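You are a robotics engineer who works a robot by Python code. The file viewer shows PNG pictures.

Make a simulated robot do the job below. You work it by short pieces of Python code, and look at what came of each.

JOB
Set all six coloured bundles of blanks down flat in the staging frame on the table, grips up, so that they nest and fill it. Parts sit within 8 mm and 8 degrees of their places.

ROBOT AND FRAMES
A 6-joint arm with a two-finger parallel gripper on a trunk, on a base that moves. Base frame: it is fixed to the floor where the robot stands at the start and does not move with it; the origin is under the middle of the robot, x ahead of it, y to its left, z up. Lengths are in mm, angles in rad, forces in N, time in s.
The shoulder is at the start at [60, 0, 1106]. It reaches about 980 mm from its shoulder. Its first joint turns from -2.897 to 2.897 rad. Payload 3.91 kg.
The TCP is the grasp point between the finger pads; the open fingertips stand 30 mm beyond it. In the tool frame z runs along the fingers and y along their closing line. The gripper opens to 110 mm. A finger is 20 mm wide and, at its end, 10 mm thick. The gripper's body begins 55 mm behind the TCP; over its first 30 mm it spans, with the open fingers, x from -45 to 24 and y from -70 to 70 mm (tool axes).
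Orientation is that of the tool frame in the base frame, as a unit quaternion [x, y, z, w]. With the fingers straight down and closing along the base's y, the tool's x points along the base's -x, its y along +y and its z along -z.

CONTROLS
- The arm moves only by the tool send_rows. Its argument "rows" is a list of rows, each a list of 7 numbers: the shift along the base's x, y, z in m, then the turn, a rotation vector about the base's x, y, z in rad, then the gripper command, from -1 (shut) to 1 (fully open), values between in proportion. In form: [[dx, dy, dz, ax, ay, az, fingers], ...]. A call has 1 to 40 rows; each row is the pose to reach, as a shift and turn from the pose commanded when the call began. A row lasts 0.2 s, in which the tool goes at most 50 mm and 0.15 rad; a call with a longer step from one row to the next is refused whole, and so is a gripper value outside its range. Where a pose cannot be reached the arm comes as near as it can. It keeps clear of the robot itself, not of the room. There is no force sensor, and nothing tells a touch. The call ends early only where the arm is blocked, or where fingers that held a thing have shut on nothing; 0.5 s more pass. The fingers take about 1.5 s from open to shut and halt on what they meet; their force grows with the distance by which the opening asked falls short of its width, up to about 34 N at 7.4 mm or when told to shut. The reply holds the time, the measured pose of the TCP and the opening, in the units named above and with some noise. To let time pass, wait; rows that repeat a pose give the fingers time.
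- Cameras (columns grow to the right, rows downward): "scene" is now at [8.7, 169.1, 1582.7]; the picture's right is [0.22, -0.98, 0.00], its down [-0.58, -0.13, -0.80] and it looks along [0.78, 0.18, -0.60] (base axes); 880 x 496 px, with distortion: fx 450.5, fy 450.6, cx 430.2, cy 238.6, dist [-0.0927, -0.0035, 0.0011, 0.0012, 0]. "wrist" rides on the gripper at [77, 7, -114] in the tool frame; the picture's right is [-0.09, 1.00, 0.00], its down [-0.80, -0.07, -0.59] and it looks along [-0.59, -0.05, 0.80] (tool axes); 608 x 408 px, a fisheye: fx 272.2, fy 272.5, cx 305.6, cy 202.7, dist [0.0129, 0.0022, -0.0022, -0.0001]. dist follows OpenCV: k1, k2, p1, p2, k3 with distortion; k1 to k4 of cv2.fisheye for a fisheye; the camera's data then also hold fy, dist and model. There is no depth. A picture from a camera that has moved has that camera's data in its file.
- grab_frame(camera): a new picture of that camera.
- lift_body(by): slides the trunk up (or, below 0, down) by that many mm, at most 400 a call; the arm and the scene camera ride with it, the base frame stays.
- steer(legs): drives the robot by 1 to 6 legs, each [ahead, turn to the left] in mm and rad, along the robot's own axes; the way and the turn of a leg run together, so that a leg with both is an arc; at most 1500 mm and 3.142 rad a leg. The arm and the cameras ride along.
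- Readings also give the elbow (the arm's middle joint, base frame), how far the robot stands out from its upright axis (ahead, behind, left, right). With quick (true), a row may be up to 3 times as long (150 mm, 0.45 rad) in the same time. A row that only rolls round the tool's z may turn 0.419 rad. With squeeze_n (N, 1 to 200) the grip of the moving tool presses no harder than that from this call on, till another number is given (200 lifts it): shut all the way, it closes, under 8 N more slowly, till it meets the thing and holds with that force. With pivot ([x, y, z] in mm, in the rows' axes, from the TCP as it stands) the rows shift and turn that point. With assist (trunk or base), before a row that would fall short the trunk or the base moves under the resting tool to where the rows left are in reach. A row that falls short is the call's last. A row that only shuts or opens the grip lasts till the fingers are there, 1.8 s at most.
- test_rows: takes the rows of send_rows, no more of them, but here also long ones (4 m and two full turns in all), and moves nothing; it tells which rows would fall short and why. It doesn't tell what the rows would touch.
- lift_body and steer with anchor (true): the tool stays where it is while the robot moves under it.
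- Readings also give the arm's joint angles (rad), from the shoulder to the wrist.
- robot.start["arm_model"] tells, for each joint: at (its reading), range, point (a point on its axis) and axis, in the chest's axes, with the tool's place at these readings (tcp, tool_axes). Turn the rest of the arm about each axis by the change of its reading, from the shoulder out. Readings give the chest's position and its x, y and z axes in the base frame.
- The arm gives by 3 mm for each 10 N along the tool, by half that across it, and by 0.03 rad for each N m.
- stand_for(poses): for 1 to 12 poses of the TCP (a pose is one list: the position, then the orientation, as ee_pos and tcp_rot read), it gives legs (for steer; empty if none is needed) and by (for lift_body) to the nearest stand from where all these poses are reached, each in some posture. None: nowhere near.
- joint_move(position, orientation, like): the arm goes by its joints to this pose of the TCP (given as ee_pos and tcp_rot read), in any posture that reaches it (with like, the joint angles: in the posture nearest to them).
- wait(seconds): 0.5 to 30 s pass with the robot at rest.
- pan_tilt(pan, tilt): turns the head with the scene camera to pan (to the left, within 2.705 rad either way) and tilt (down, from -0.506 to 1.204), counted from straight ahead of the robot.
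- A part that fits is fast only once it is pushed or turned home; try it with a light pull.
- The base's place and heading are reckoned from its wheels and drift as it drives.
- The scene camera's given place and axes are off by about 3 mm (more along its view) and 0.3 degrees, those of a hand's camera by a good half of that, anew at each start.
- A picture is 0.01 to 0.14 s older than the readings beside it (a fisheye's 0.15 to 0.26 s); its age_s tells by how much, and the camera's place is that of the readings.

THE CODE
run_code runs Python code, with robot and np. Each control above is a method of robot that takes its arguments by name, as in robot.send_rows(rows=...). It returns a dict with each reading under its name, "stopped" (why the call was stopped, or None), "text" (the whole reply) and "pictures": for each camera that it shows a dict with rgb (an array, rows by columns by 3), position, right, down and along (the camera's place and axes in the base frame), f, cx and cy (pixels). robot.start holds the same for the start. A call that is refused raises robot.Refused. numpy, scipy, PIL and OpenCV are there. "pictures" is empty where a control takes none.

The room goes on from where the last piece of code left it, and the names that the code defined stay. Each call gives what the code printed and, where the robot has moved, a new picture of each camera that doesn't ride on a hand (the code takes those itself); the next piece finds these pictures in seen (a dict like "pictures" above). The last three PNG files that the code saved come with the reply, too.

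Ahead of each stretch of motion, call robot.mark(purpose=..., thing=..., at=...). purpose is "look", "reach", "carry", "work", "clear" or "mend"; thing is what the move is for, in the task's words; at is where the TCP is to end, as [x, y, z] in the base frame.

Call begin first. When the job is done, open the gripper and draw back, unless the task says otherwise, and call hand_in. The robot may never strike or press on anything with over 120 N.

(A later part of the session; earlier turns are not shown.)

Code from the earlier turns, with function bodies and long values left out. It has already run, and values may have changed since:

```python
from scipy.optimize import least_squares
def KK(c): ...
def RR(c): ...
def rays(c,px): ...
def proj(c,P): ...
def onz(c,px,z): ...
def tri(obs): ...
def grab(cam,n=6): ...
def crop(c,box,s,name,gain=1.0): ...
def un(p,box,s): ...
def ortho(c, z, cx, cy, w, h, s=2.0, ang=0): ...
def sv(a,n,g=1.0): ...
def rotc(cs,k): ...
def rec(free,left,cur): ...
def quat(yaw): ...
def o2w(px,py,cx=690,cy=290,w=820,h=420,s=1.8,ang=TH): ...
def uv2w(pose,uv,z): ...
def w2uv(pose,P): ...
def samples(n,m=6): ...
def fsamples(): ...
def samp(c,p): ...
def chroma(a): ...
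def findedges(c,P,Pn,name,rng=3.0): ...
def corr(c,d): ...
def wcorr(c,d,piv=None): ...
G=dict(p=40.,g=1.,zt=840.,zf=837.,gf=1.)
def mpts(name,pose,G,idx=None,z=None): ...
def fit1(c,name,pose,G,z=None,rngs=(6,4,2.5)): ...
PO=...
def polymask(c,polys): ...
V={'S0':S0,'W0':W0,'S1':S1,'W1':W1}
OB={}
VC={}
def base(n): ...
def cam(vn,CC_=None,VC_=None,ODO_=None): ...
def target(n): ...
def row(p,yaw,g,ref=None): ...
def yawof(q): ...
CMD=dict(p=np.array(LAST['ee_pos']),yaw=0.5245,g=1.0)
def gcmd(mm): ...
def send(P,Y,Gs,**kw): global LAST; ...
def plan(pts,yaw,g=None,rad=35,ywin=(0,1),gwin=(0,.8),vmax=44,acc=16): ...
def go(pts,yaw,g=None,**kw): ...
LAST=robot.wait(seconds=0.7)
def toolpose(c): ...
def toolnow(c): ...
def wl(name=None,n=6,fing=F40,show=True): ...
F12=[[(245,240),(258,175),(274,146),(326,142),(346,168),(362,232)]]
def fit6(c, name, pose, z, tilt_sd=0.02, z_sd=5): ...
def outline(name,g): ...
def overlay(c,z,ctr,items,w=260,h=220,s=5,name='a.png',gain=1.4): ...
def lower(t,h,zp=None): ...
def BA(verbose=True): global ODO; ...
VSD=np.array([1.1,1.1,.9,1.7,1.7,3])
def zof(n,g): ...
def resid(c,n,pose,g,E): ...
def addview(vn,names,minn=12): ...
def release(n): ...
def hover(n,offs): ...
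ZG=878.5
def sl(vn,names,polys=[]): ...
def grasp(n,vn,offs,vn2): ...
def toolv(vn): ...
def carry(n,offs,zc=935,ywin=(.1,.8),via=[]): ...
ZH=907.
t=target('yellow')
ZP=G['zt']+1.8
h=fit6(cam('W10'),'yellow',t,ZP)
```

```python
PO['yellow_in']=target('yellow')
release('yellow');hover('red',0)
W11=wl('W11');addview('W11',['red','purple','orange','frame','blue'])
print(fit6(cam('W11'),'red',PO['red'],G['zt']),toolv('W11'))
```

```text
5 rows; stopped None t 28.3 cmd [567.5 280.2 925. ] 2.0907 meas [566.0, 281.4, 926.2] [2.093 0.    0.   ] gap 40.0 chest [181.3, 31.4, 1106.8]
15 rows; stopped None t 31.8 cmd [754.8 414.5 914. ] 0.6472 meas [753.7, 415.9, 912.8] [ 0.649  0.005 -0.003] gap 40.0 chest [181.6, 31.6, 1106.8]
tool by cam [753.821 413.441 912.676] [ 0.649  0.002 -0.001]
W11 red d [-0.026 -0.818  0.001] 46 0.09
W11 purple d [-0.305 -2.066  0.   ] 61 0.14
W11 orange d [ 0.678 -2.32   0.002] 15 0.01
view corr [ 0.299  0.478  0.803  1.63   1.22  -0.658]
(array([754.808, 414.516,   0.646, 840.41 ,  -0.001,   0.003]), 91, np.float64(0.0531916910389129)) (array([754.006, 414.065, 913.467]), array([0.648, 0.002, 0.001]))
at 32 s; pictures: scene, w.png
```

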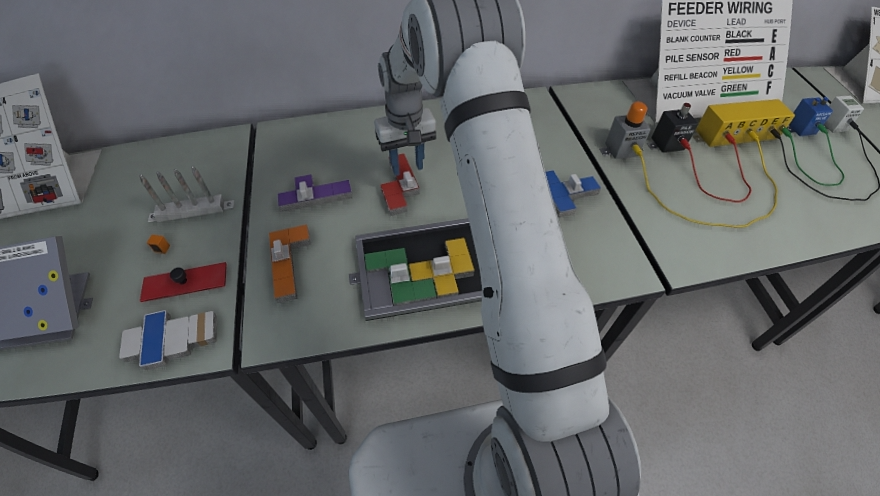

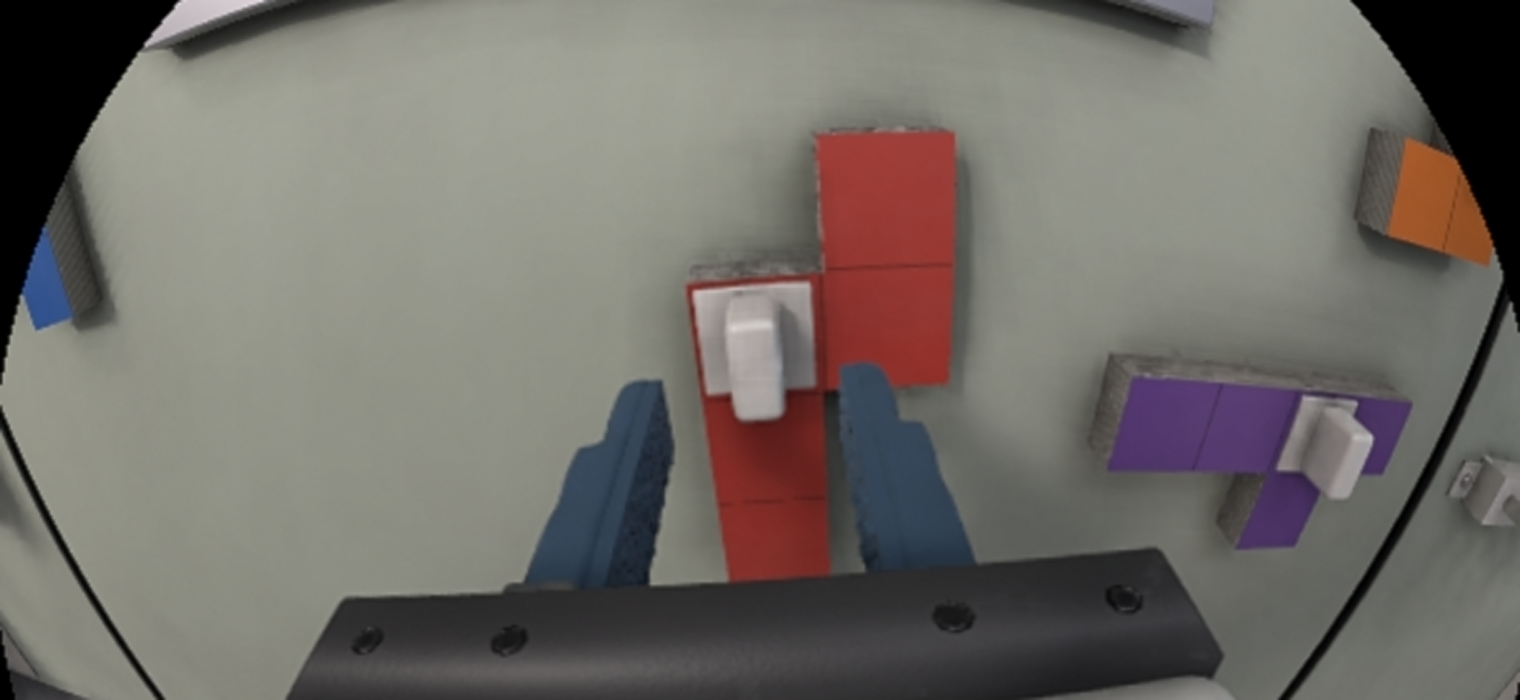

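```python
def grasp(n,vn,offs,vn2):
    q=fit6(cam(vn),n,PO[n],G['zt'])[0];p,e=toolv(vn);d=q[:2]-p[:2];print('piece',q,'tool',p,e)
    assert np.linalg.norm(d)<5
    e_=np.r_[CMD['p'][:2]+d,ZG];y=PO[n][2]+offs
    P,Y,Gs=plan([e_],y,acc=11)
    send(list(P)+[P[-1]],list(Y)+[Y[-1]],list(Gs)+[-1])
    wl(vn2,fing=F12);h=fit6(cam(vn2),n,PO[n],G['zt']);print(h)
    assert 12<LAST['finger_gap']<15 and np.linalg.norm(h[0][:2]-toolv(vn2)[0][:2])<3 and h[1]>40
def placecheck(n,vn,marks,cu):
    wl(vn,fing=F12);addview(vn,marks,8)
    t=target(n);h=fit6(cam(vn),n,t,G['zt']+28);print(t,h,'off uv',w2uv(t,h[0]),'dyaw',h[0][2]-t[2])
    overlay(cam(vn),G['zt']+G['dz'],uv2w(PO['frame'],[cu,0],0)[0],[(n,h[0])]);return t,h[0]
grasp('red','W11',0,'W12')
carry('red',0,942,(.12,.82))
t,h=placecheck('red','W13',['frame','yellow_in','green_in','purple'],-60)
```

```text
piece [754.808 414.516   0.646 840.41   -0.001   0.003] tool [754.006 414.065 913.467] [0.648 0.002 0.001]
5 rows; stopped None t 33.7 cmd [755.6 415.  878.5] 0.6472 meas [754.4, 415.1, 877.7] [ 0.652  0.005 -0.003] gap 13.2 chest [181.5, 31.5, 1106.8]
tool by cam [753.894 415.079 877.34 ] [ 0.649  0.003 -0.001]
(array([753.949, 414.855,   0.65 , 841.087,  -0.004,   0.004]), 58, np.float64(0.08212530450357296))
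16 rows; stopped None t 37.4 cmd [616.9 354.3 907. ] 2.085 meas [615.0, 355.7, 906.9] [2.085 0.001 0.002] gap 13.1 chest [181.5, 31.5, 1106.8]
tool by cam [614.861 353.843 906.683] [2.083 0.001 0.003]
W13 frame d [-0.759  0.998 -0.001] 14 0.13
W13 yellow_in d [-1.061 -0.857  0.009] 45 0.3
W13 green_in d [-1.759 -0.504 -0.003] 33 0.09
view corr [ 0.307  0.397 -1.578 -0.54   0.141 -5.42 ]
[616.865 354.301   2.085] (array([615.755, 354.273,   2.079, 869.211,  -0.008,   0.001]), 51, np.float64(0.07129231882854883)) off uv [[-0.98   0.521]] dyaw -0.006401759685383368
at 37 s; pictures: scene, w.png, a.png
```

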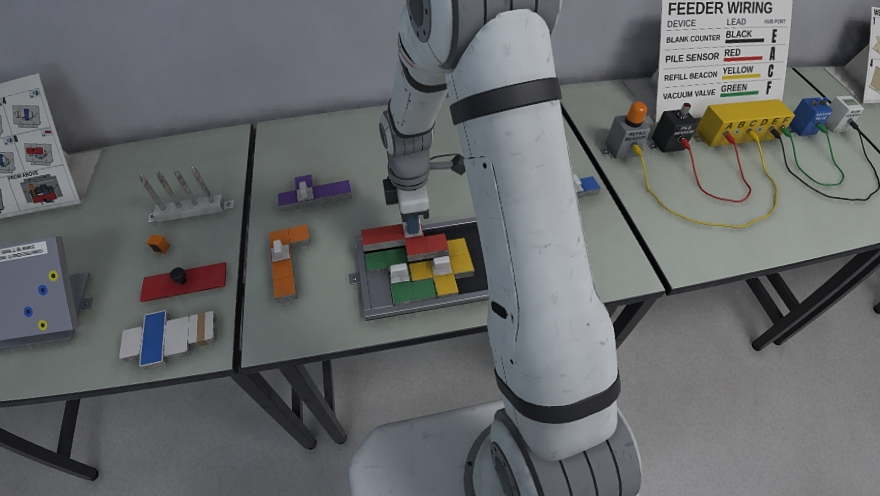

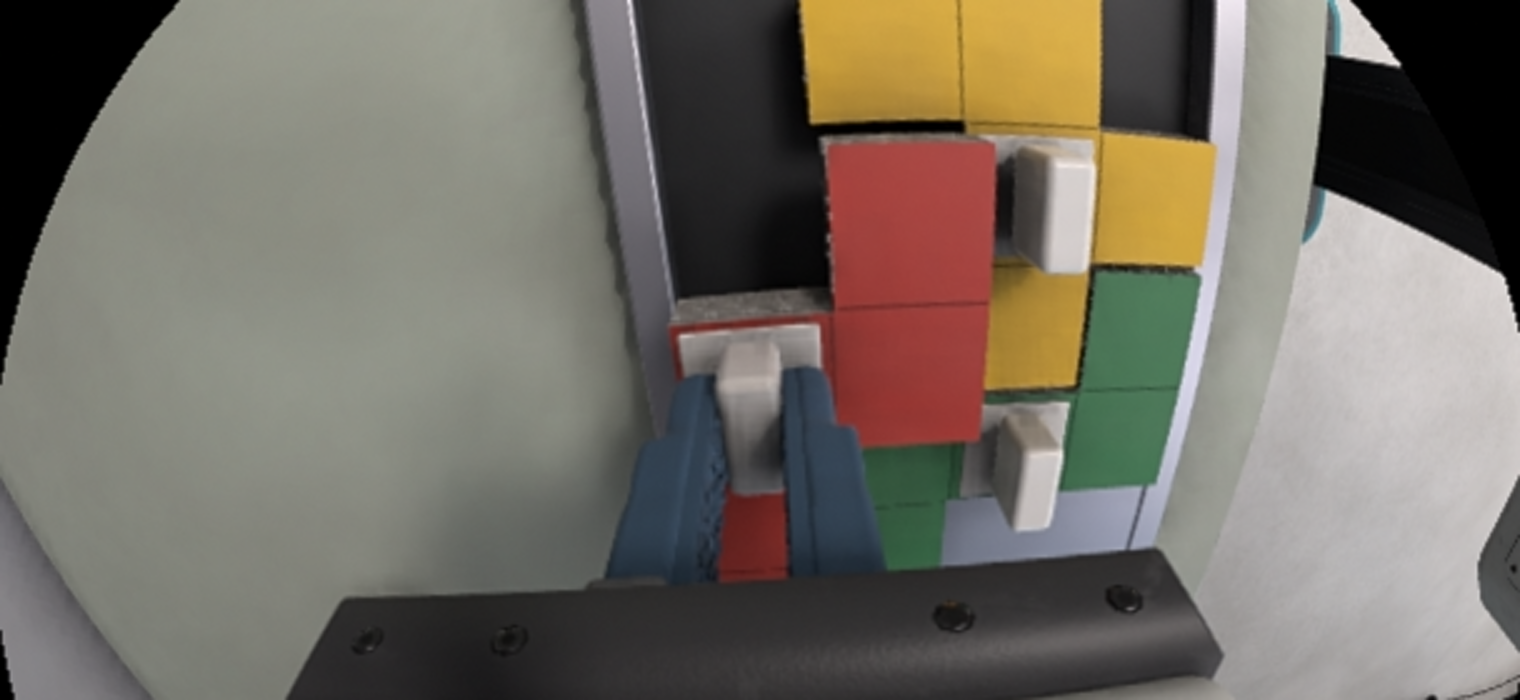

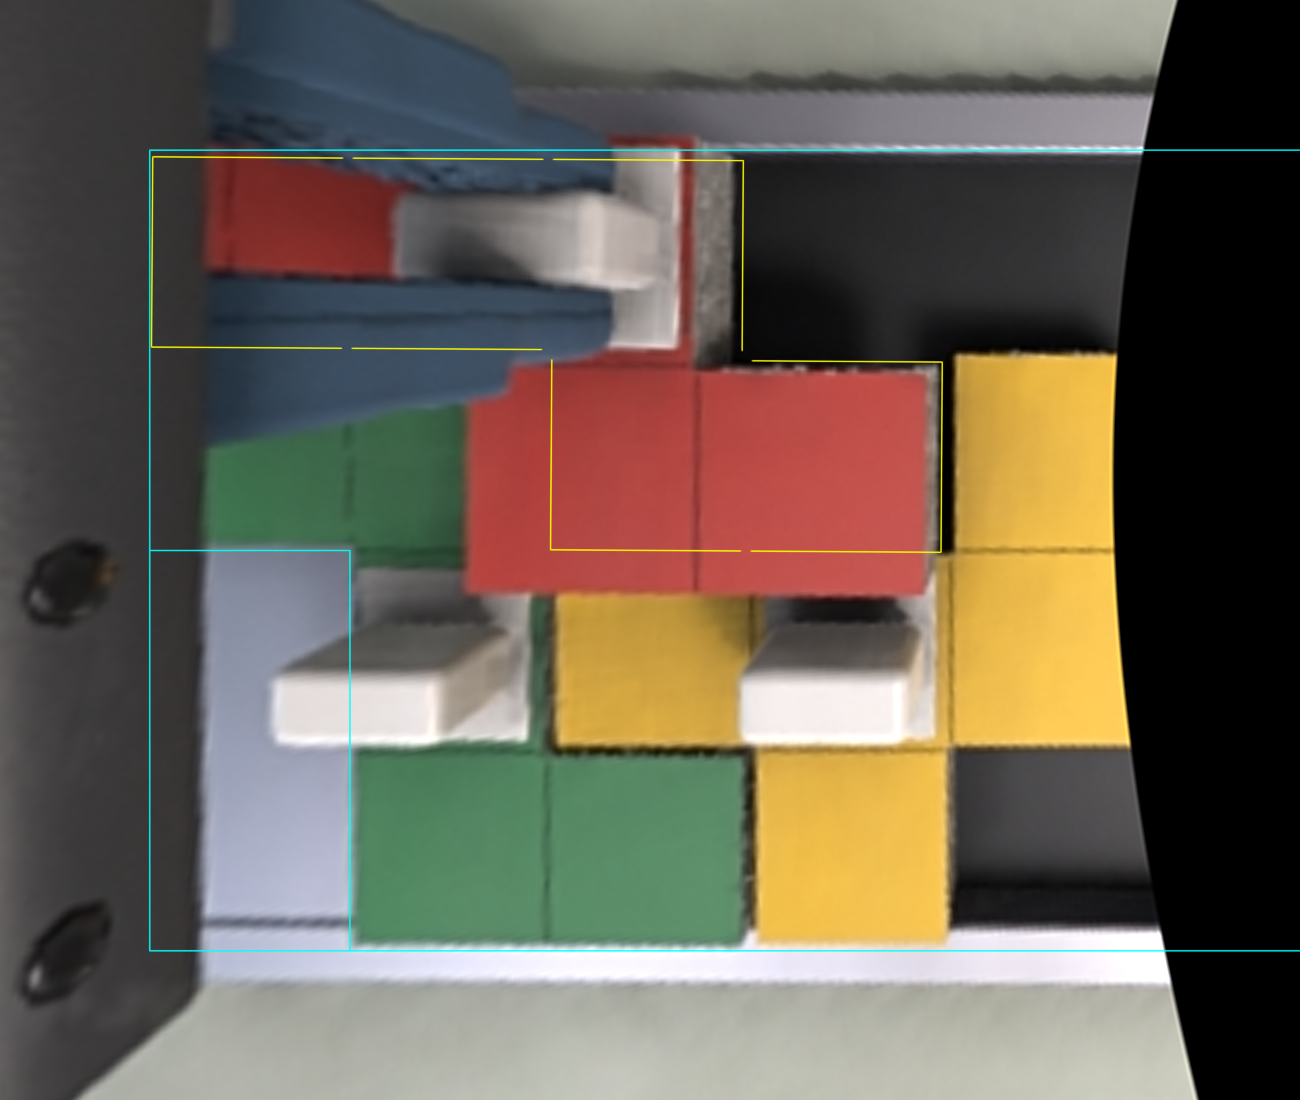

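```python
PRI={'green_in':np.r_[uv2w(target('green'),[.2,-.1],0)[0,:2],target('green')[2]-.003],'yellow_in':np.r_[uv2w(target('yellow'),[.07,-.13],0)[0,:2],target('yellow')[2]+.004]}
_resid=resid
def resid(c,n,pose,g,E):
    r=_resid(c,n,pose,g,E)
    return np.r_[r,(pose-PRI[n])/[.45,.45,.005]] if n in PRI else r
def localBA():
    vs=sorted({v for v,n in OB if n.endswith('_in')});ns=sorted({n for v,n in OB if n.endswith('_in')})
    x0=np.r_[G['dz'],np.ravel([PO[n]*[1,1,100] for n in ns]),np.ravel([VC[v] for v in vs])]
    def unp(x):
        po=dict(PO);po.update({n:x[1+3*i:4+3*i]/[1,1,100] for i,n in enumerate(ns)});o=1+3*len(ns)
        return dict(G,dz=x[0]),po,{v:x[o+6*i:o+6*i+6] for i,v in enumerate(vs)}
    def f(x):
        g,po,vc=unp(x);cs={v:cam(v,None,vc) for v in vs}
        return np.concatenate([resid(cs[v],n,po[n],g,E) for (v,n),E in OB.items() if v in vs]+[vc[v]/VSD for v in vs]+[[(x[0]-2.5)/1]])
    g,po,vc=unp(least_squares(f,x0,max_nfev=20).x);G.update(g);PO.update(po);VC.update(vc)
    print('dz',G['dz'])
    for n in ns:
        t=target(base(n));print(n,w2uv([t[0],t[1],PO['frame'][2]],PO[n]),round(PO[n][2]-t[2],4))
    for v in vs:print(v,VC[v])
localBA()
t=target('red');h=fit6(cam('W13'),'red',t,G['zt']+28)[0];print(h,w2uv(t,h),h[2]-t[2])
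assert np.linalg.norm(h[:2]-t[:2])<2.5
ZP=G['zt']+G['dz']-.3
lower(t,h)
def downcheck(n,vn,marks):
    wl(vn,fing=F12);addview(vn,marks,8);t=target(n)
    h=fit6(cam(vn),n,t,ZP);print(h,'off',w2uv([t[0],t[1],PO['frame'][2]],h[0]),'dyaw',h[0][2]-t[2],'dz',h[0][3]-G['zt'])
    PO[n+'_in']=h[0][:3].copy();PRI[n+'_in']=h[0][:3].copy()
downcheck('red','W14',['frame','yellow_in','green_in'])
```

```text
dz 1.9020247145486289
green_in [[-0.102 -0.483]] -0.0034
yellow_in [[ 0.346 -0.266]] 0.0076
W13 [ 0.564  0.147 -1.345  0.206  0.921 -2.097]
[615.657 354.04    2.082 869.53   -0.008   0.001] [[-1.179  0.367]] -0.003052934204514468
6 rows; stopped None t 38.8 cmd [618.1 354.6 879.4] 2.088 meas [616.7, 355.4, 880.8] [ 2.09   0.004 -0.   ] gap 13.1 chest [181.2, 31.4, 1106.9]
tool by cam [616.082 354.063 879.13 ] [2.09  0.003 0.002]
W14 frame d [ 32.282 -58.176   0.003] 14 0.06
W14 yellow_in d [-0.391 -0.188 -0.   ] 51 0.12
W14 green_in d [ 0.467 -0.411 -0.011] 29 0.22
view corr [ 0.928  0.252  0.388 -0.082  1.956  0.68 ]
(array([617.025, 354.453,   2.088, 843.784,  -0.001,  -0.003]), 51, np.float64(0.0691111366639316)) off [[-0.053  0.214]] dyaw 0.0034377378723280394 dz 3.4781442398625586
at 39 s; pictures: scene, w.png
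```

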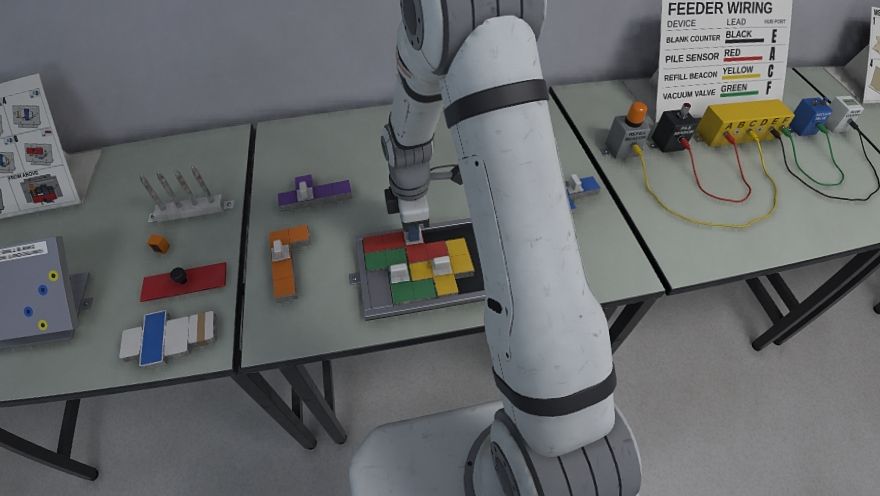

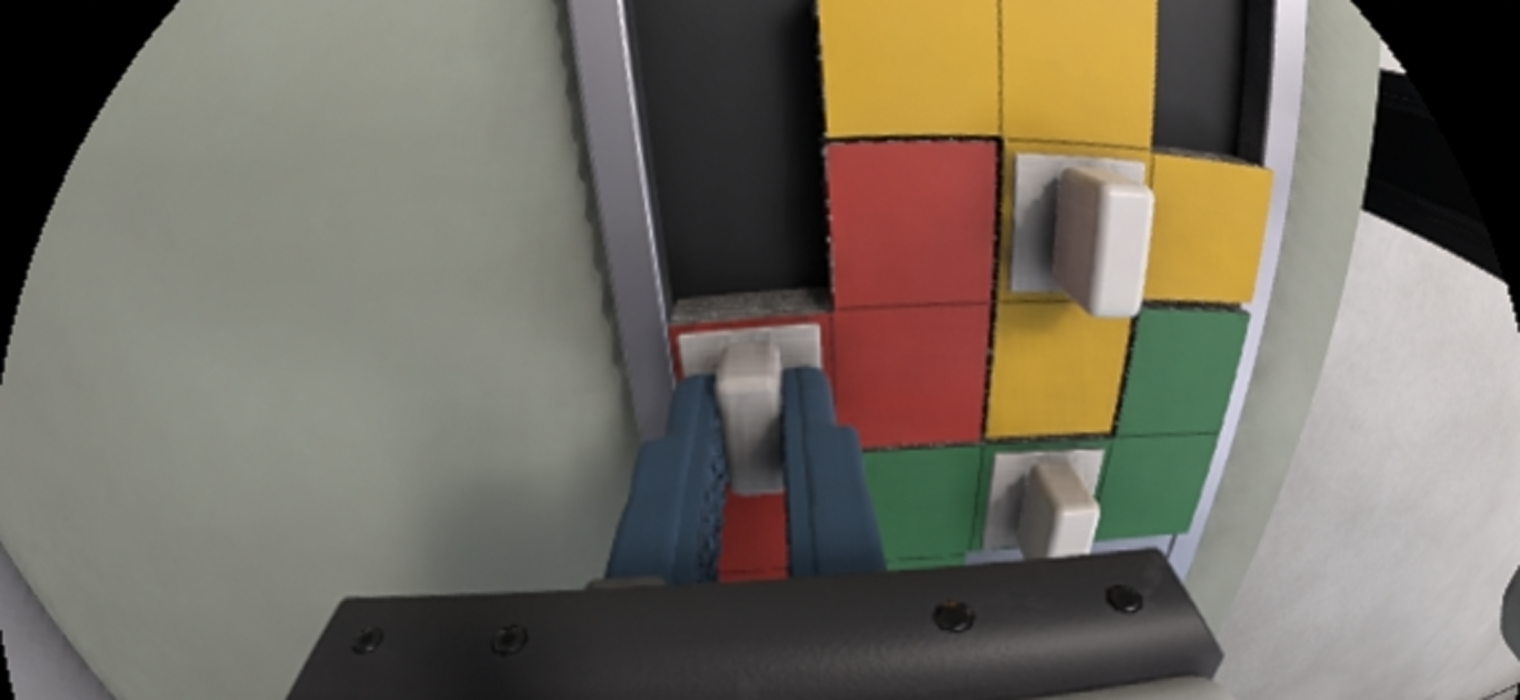

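```python
OB.pop(('W14','frame'))
release('red');hover('orange',0)
wl('W15');addview('W15',['purple','orange','frame','red_in','green_in','yellow_in'])
print(fit6(cam('W15'),'orange',PO['orange'],G['zt']),toolv('W15'))
```

```text
5 rows; stopped None t 40.6 cmd [618.1 354.6 925. ] 2.088 meas [615.9, 355.5, 924.7] [ 2.09   0.004 -0.   ] gap 40.2 chest [181.4, 31.5, 1106.8]
15 rows; stopped None t 44.1 cmd [500.2 590.3 914. ] 0.6008 meas [498.6, 590.3, 914.4] [0.603 0.    0.   ] gap 40.2 chest [181.4, 31.5, 1106.8]
tool by cam [497.059 590.609 912.629] [0.601 0.    0.   ]
W15 orange d [-2.694 -0.145 -0.001] 37 0.08
W15 frame d [-2.253  1.251 -0.001] 16 0.06
W15 red_in d [-1.144  0.388  0.008] 43 0.17
W15 green_in d [-2.244  0.009 -0.002] 18 0.16
view corr [ 2.272 -0.704  0.346  2.898  0.17  -2.202]
(array([500.313, 590.186,   0.598, 840.091,  -0.002,  -0.   ]), 73, np.float64(0.054891494347875505)) (array([499.395, 590.092, 913.073]), array([ 0.599, -0.001,  0.003]))
at 44 s; pictures: scene, w.png
```

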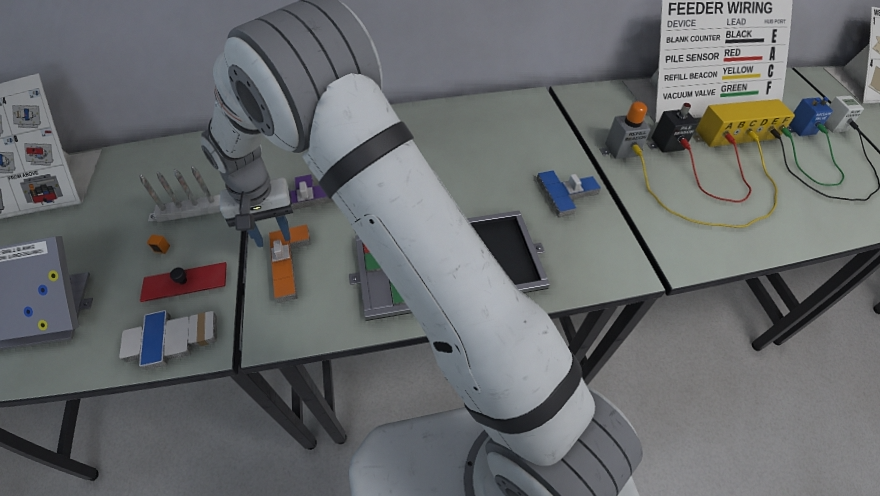

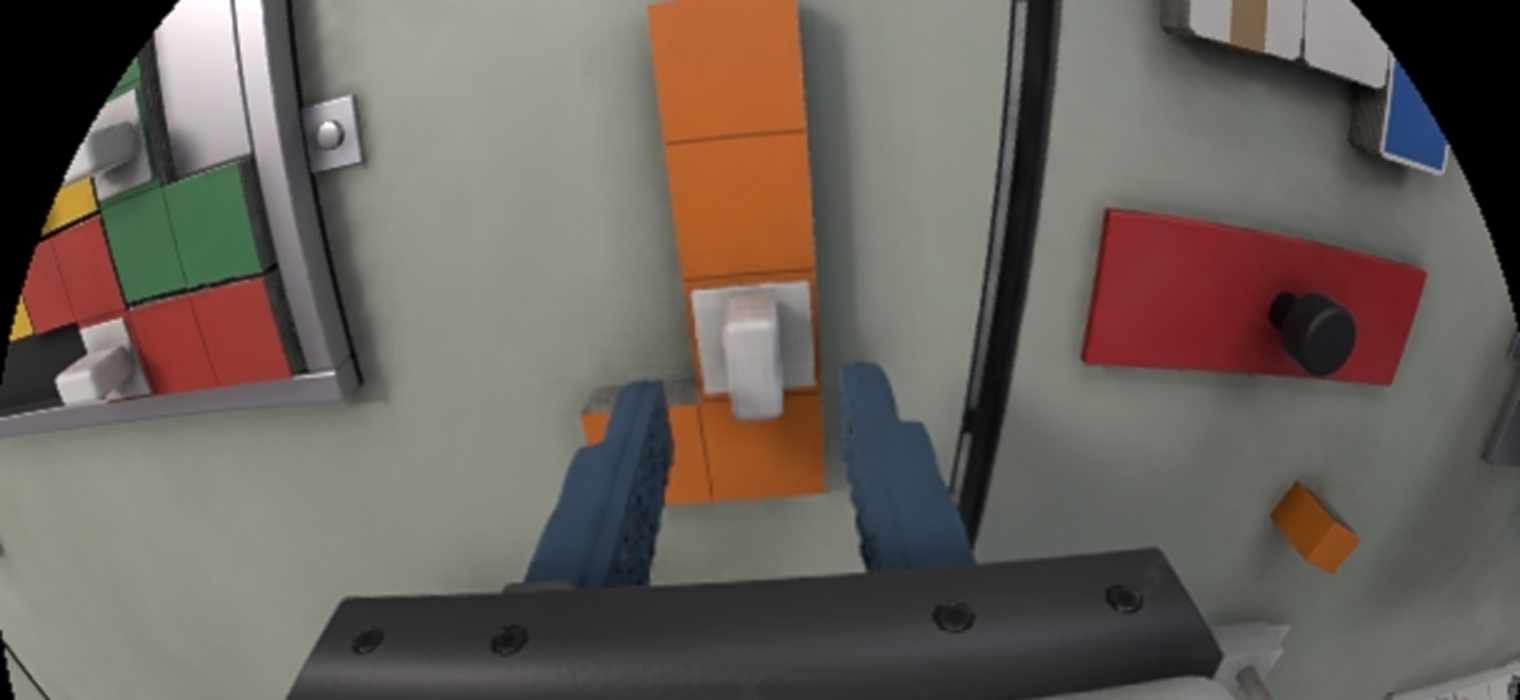

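```python
grasp('orange','W15',0,'W16')
carry('orange',0,952,(.12,.82))
t,h=placecheck('orange','W17',['frame','yellow_in','green_in','red_in','blue'],40)
localBA()
h=fit6(cam('W17'),'orange',t,G['zt']+28)[0];print(h,w2uv(t,h),h[2]-t[2])
```

```text
piece [500.313 590.186   0.598 840.091  -0.002  -0.   ] tool [499.395 590.092 913.073] [ 0.599 -0.001  0.003]
5 rows; stopped None t 46.1 cmd [501.2 590.4 878.5] 0.6008 meas [500.2, 592.5, 879.9] [0.603 0.    0.   ] gap 13.2 chest [181.5, 31.5, 1106.8]
tool by cam [500.065 590.447 877.568] [ 0.603 -0.002  0.001]
(array([500.017, 590.321,   0.603, 840.427,  -0.001,   0.   ]), 64, np.float64(0.04057929070205684))
19 rows; stopped None t 50.3 cmd [675.9 249.7 907. ] -1.0566 meas [674.7, 250.5, 906.8] [-1.054 -0.003 -0.001] gap 13.3 chest [181.5, 31.5, 1106.8]
tool by cam [674.69  250.707 907.418] [-1.058 -0.005  0.   ]
W17 frame d [-1.281 -0.726 -0.003] 18 0.04
W17 yellow_in d [-0.837 -0.801 -0.003] 45 0.14
W17 green_in d [-0.8   -0.541 -0.004] 14 0.03
view corr [ 0.47   0.535 -0.732  0.741  0.226  2.666]
[675.935 249.727  -1.057] (array([675.044, 251.518,  -1.056, 869.711,  -0.002,  -0.002]), 42, np.float64(0.042650044437527415)) off uv [[-0.105 -1.998]] dyaw 0.001027650719651163
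dz 2.21424090713148
green_in [[ 0.045 -0.407]] -0.0043
red_in [[0.362 1.111]] 0.0082
yellow_in [[ 0.413 -0.186]] 0.008
W13 [ 0.666  0.135 -1.151  0.231  1.202 -1.82 ]
W14 [1.022 0.229 0.951 0.071 1.221 0.883]
W15 [ 2.365 -0.248  0.513  0.66   0.076 -0.635]
W17 [ 0.535  0.484 -0.465  1.014  0.281  3.27 ]
[675.144 251.534  -1.055 869.957  -0.002  -0.002] [[-0.2   -1.963]] 0.001669305153695122
at 50 s; pictures: scene, w.png, a.png
```

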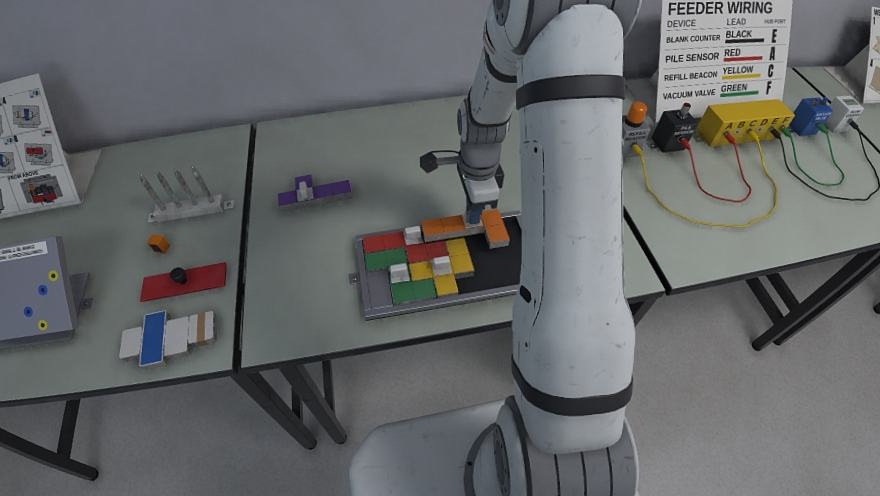

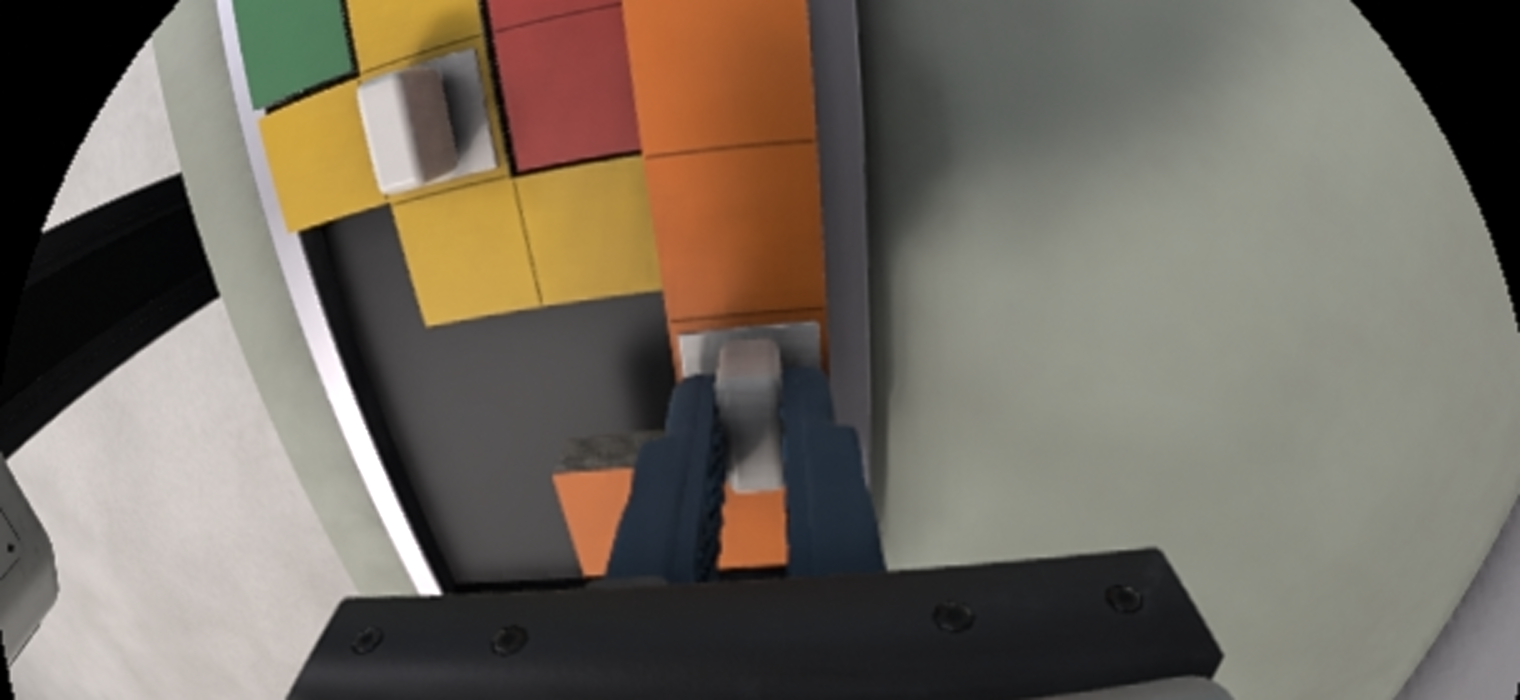

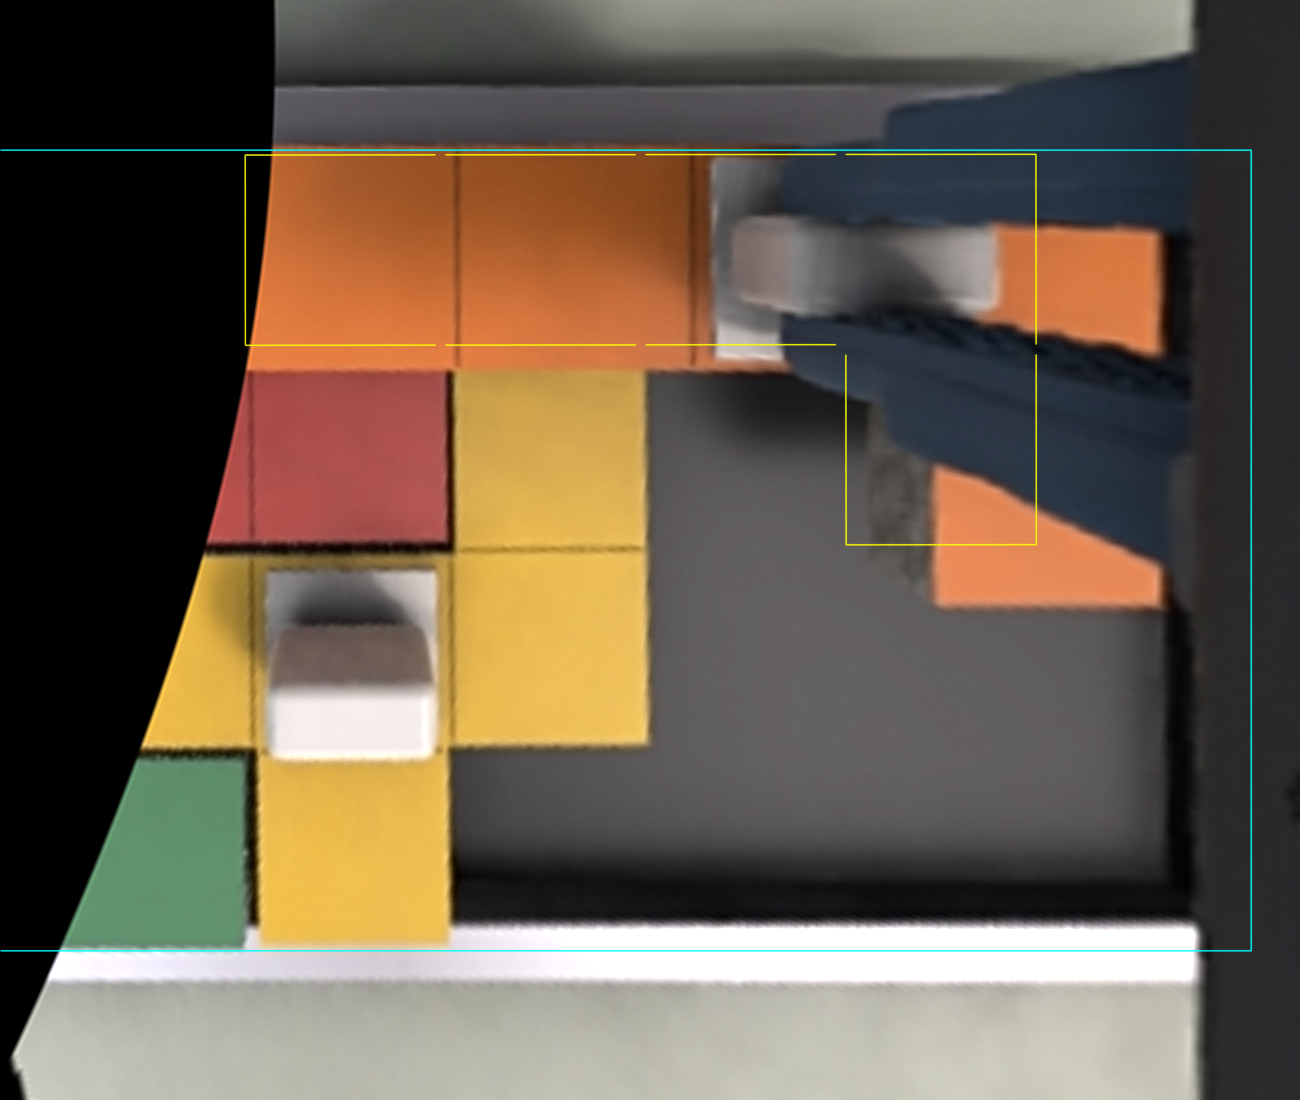

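```python
def shifted(t,du,dv,dy=0): return np.r_[uv2w([t[0],t[1],PO['frame'][2]],[du,dv],0)[0,:2],t[2]+dy]
ZP=G['zt']+1.4
lower(shifted(t,.3,.25,.001),h)
downcheck('orange','W18',['frame','yellow_in','green_in','red_in'])
```

```text
6 rows; stopped None t 51.8 cmd [677.1 247.8 878.7] -1.0573 meas [674.9, 249.7, 882.3] [-1.054  0.     0.   ] gap 13.3 chest [180.9, 31.2, 1107.0]
tool by cam [675.414 250.465 879.271] [-1.059 -0.    -0.001]
W18 frame d [-0.186 -0.111 -0.002] 16 0.04
W18 yellow_in d [-1.069  2.03  -0.003] 47 0.15
W18 green_in d [-1.014  2.139 -0.001] 11 0.04
view corr [ 1.048 -1.624  0.205 -0.206 -0.137  3.276]
(array([676.394, 249.297,  -1.056, 842.321,  -0.009,  -0.001]), 44, np.float64(0.04974867873817883)) off [[0.601 0.188]] dyaw 0.00011849994928248009 dz 2.0152233219300797
at 52 s; pictures: scene, w.png
```

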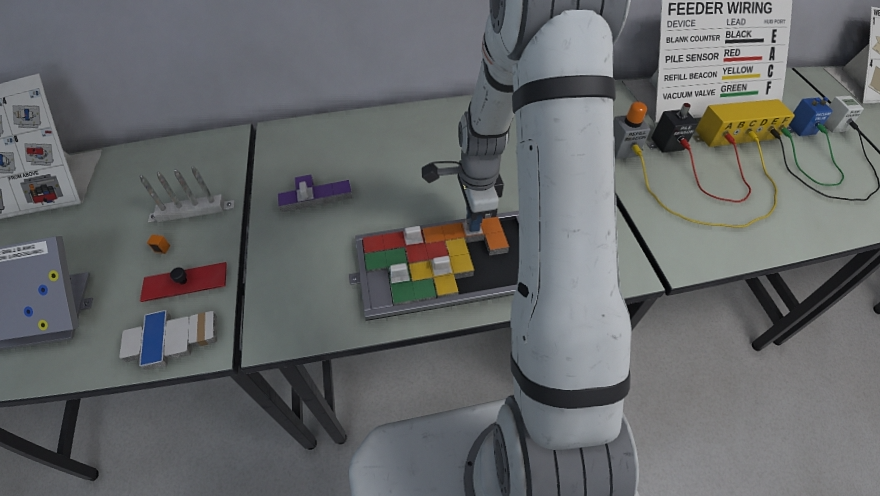

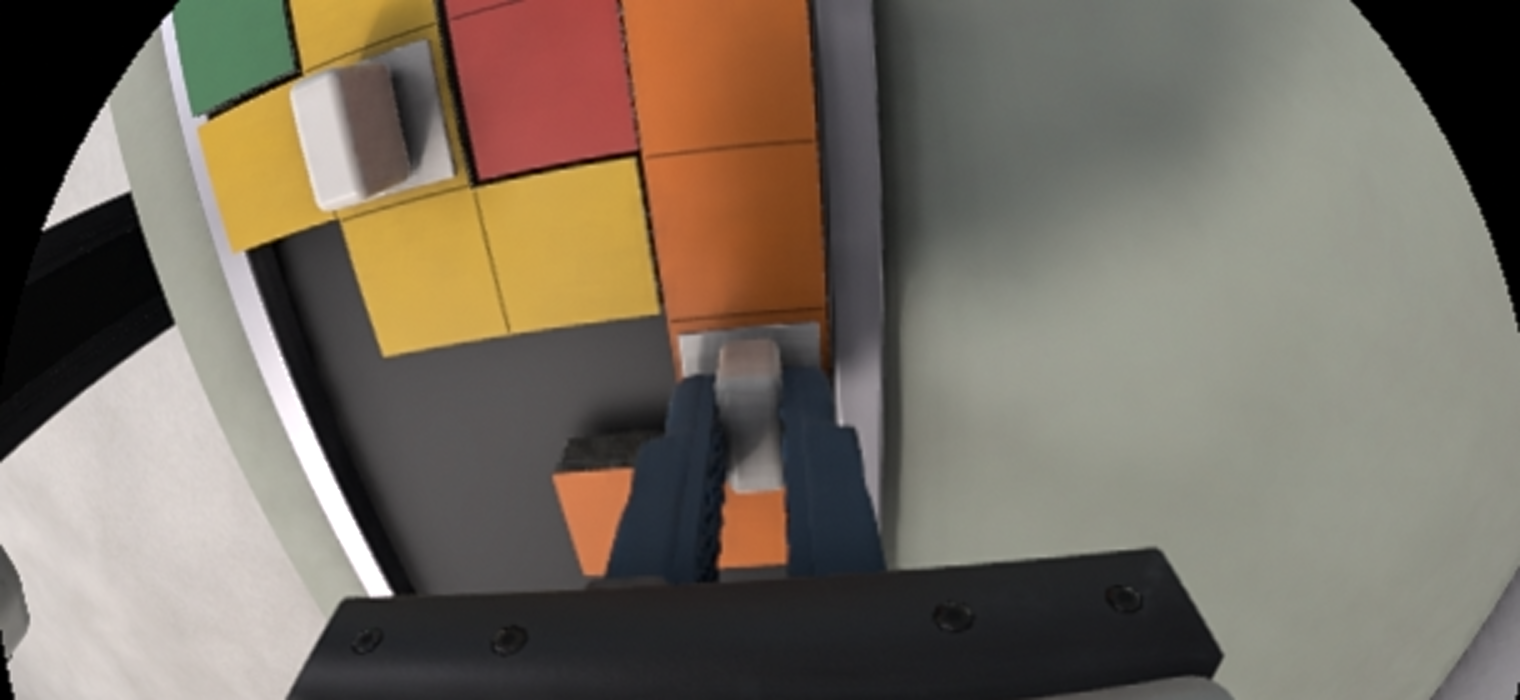

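```python
release('orange');hover('blue',0)
wl('W19');addview('W19',['blue','frame','orange_in'])
print(fit6(cam('W19'),'blue',PO['blue'],G['zt']),toolv('W19'))
```

```text
5 rows; stopped None t 53.6 cmd [677.1 247.8 925. ] -1.0573 meas [675.9, 248.7, 926.5] [-1.054  0.     0.   ] gap 40.1 chest [181.5, 31.5, 1106.8]
16 rows; stopped None t 57.2 cmd [861.7  67.8 914. ] 0.5809 meas [860.5, 68.9, 913.7] [0.578 0.003 0.005] gap 40.1 chest [181.5, 31.4, 1106.8]
tool by cam [859.427  67.982 913.943] [ 0.577 -0.002  0.003]
W19 blue d [-1.383 -0.683 -0.001] 46 0.16
W19 frame d [-1.662 -1.9    0.003] 13 0.03
W19 orange_in d [-0.718 -2.381  0.002] 20 0.03
view corr [ 1.562  0.035  1.197  2.414  1.638 -0.913]
(array([861.715,  67.76 ,   0.58 , 840.562,   0.001,   0.002]), 90, np.float64(0.06812571067267784)) (array([860.834,  68.233, 915.117]), array([ 0.576, -0.001,  0.006]))
at 57 s; pictures: scene, w.png
```

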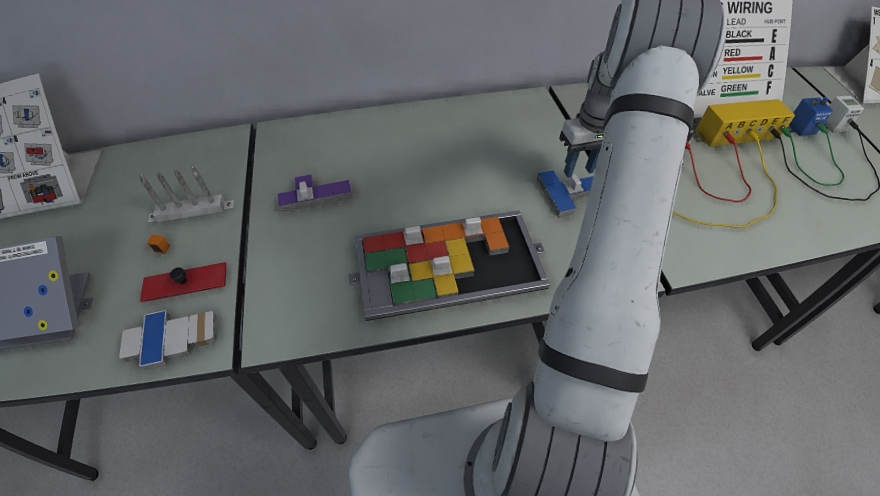

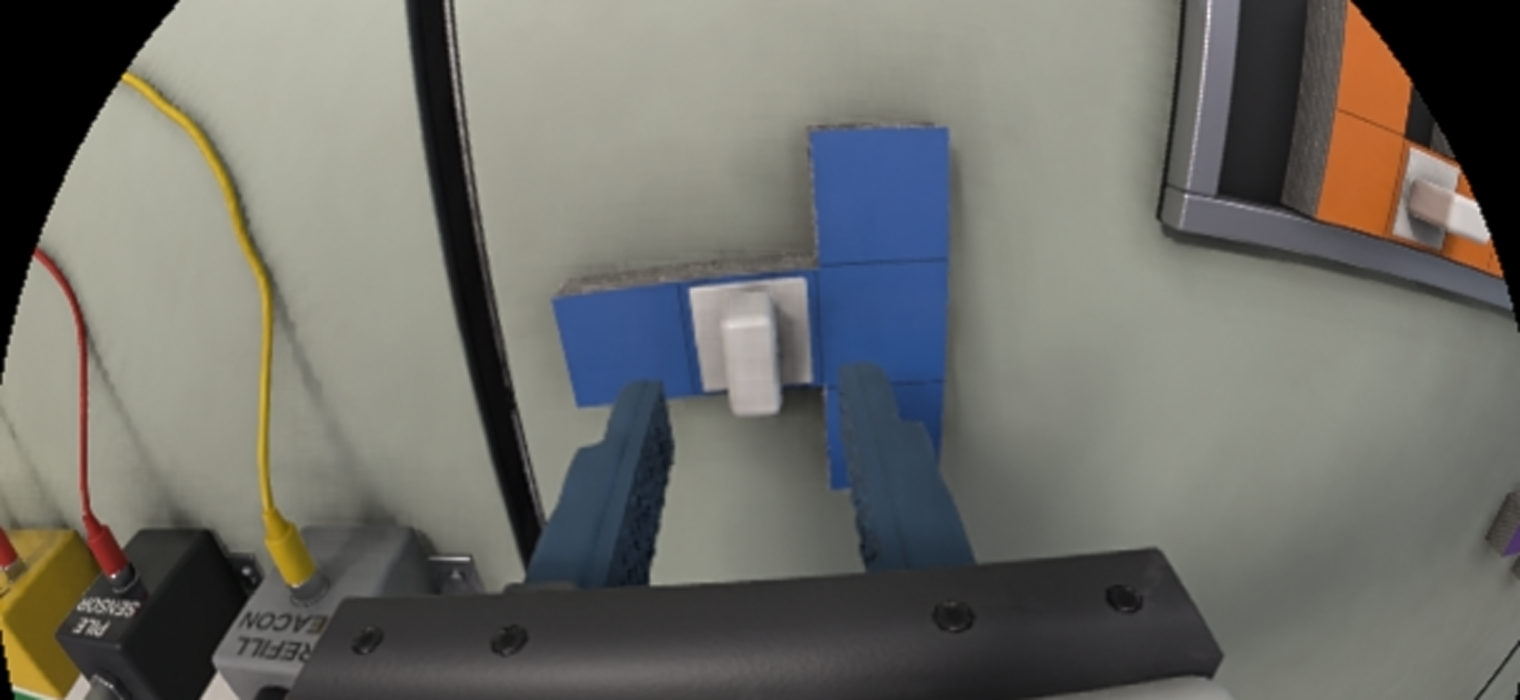

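```python
grasp('blue','W19',0,'W20')
carry('blue',0,945,(.12,.82))
t,h=placecheck('blue','W21',['frame','yellow_in','orange_in','red_in'],60)
localBA()
h=fit6(cam('W21'),'blue',t,G['zt']+28)[0];print(h,w2uv([t[0],t[1],PO['frame'][2]],h),h[2]-t[2])
```

```text
piece [861.715  67.76    0.58  840.562   0.001   0.002] tool [860.834  68.233 915.117] [ 0.576 -0.001  0.006]
5 rows; stopped None t 59.0 cmd [862.6  67.4 878.5] 0.5809 meas [861.9, 67.7, 878.6] [0.587 0.001 0.004] gap 13.4 chest [181.5, 31.5, 1106.8]
tool by cam [860.661  67.143 877.785] [0.584 0.001 0.004]
(array([859.944,  67.922,   0.58 , 840.507,  -0.002,   0.004]), 91, np.float64(0.05920704234492867))
17 rows; stopped None t 63.0 cmd [606.2 210.3 907. ] 2.085 meas [605.1, 210.8, 907.0] [ 2.087  0.001 -0.003] gap 12.9 chest [181.4, 31.4, 1106.8]
tool by cam [605.49  212.567 905.083] [ 2.087 -0.    -0.002]
W21 frame d [-1.087  1.734  0.003] 16 0.14
W21 orange_in d [ 0.34   1.606 -0.004] 40 0.23
view corr [ 0.053 -1.139 -1.123 -0.897 -0.221 -0.074]
[606.219 210.346   2.085] (array([605.856, 211.385,   2.086, 866.596,   0.005,  -0.005]), 93, np.float64(0.049811891205487235)) off uv [[0.195 1.083]] dyaw 0.0013311298164109253
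dz 2.1145774677273974
green_in [[ 0.005 -0.357]] -0.0047
orange_in [[1.326 0.197]] 0.0004
red_in [[0.356 1.158]] 0.0081
yellow_in [[ 0.38  -0.138]] 0.0077
W13 [ 0.691  0.171 -1.239  0.179  1.234 -2.09 ]
W14 [1.057 0.263 0.868 0.049 1.247 0.635]
W15 [ 2.422 -0.247  0.435  0.804  0.128 -0.623]
W17 [ 0.583  0.548 -0.539  0.851  0.323  2.942]
W18 [ 1.097 -1.561  0.118 -0.401 -0.077  2.952]
W19 [ 1.257  0.382  0.914  0.923 -0.037 -1.089]
W21 [ 0.396 -1.714 -1.152 -1.325 -0.383 -0.02 ]
[606.221 210.742   2.086 866.534   0.004  -0.005] [[-0.344  0.196]] 0.001379569222716981
at 63 s; pictures: scene, w.png, a.png
```

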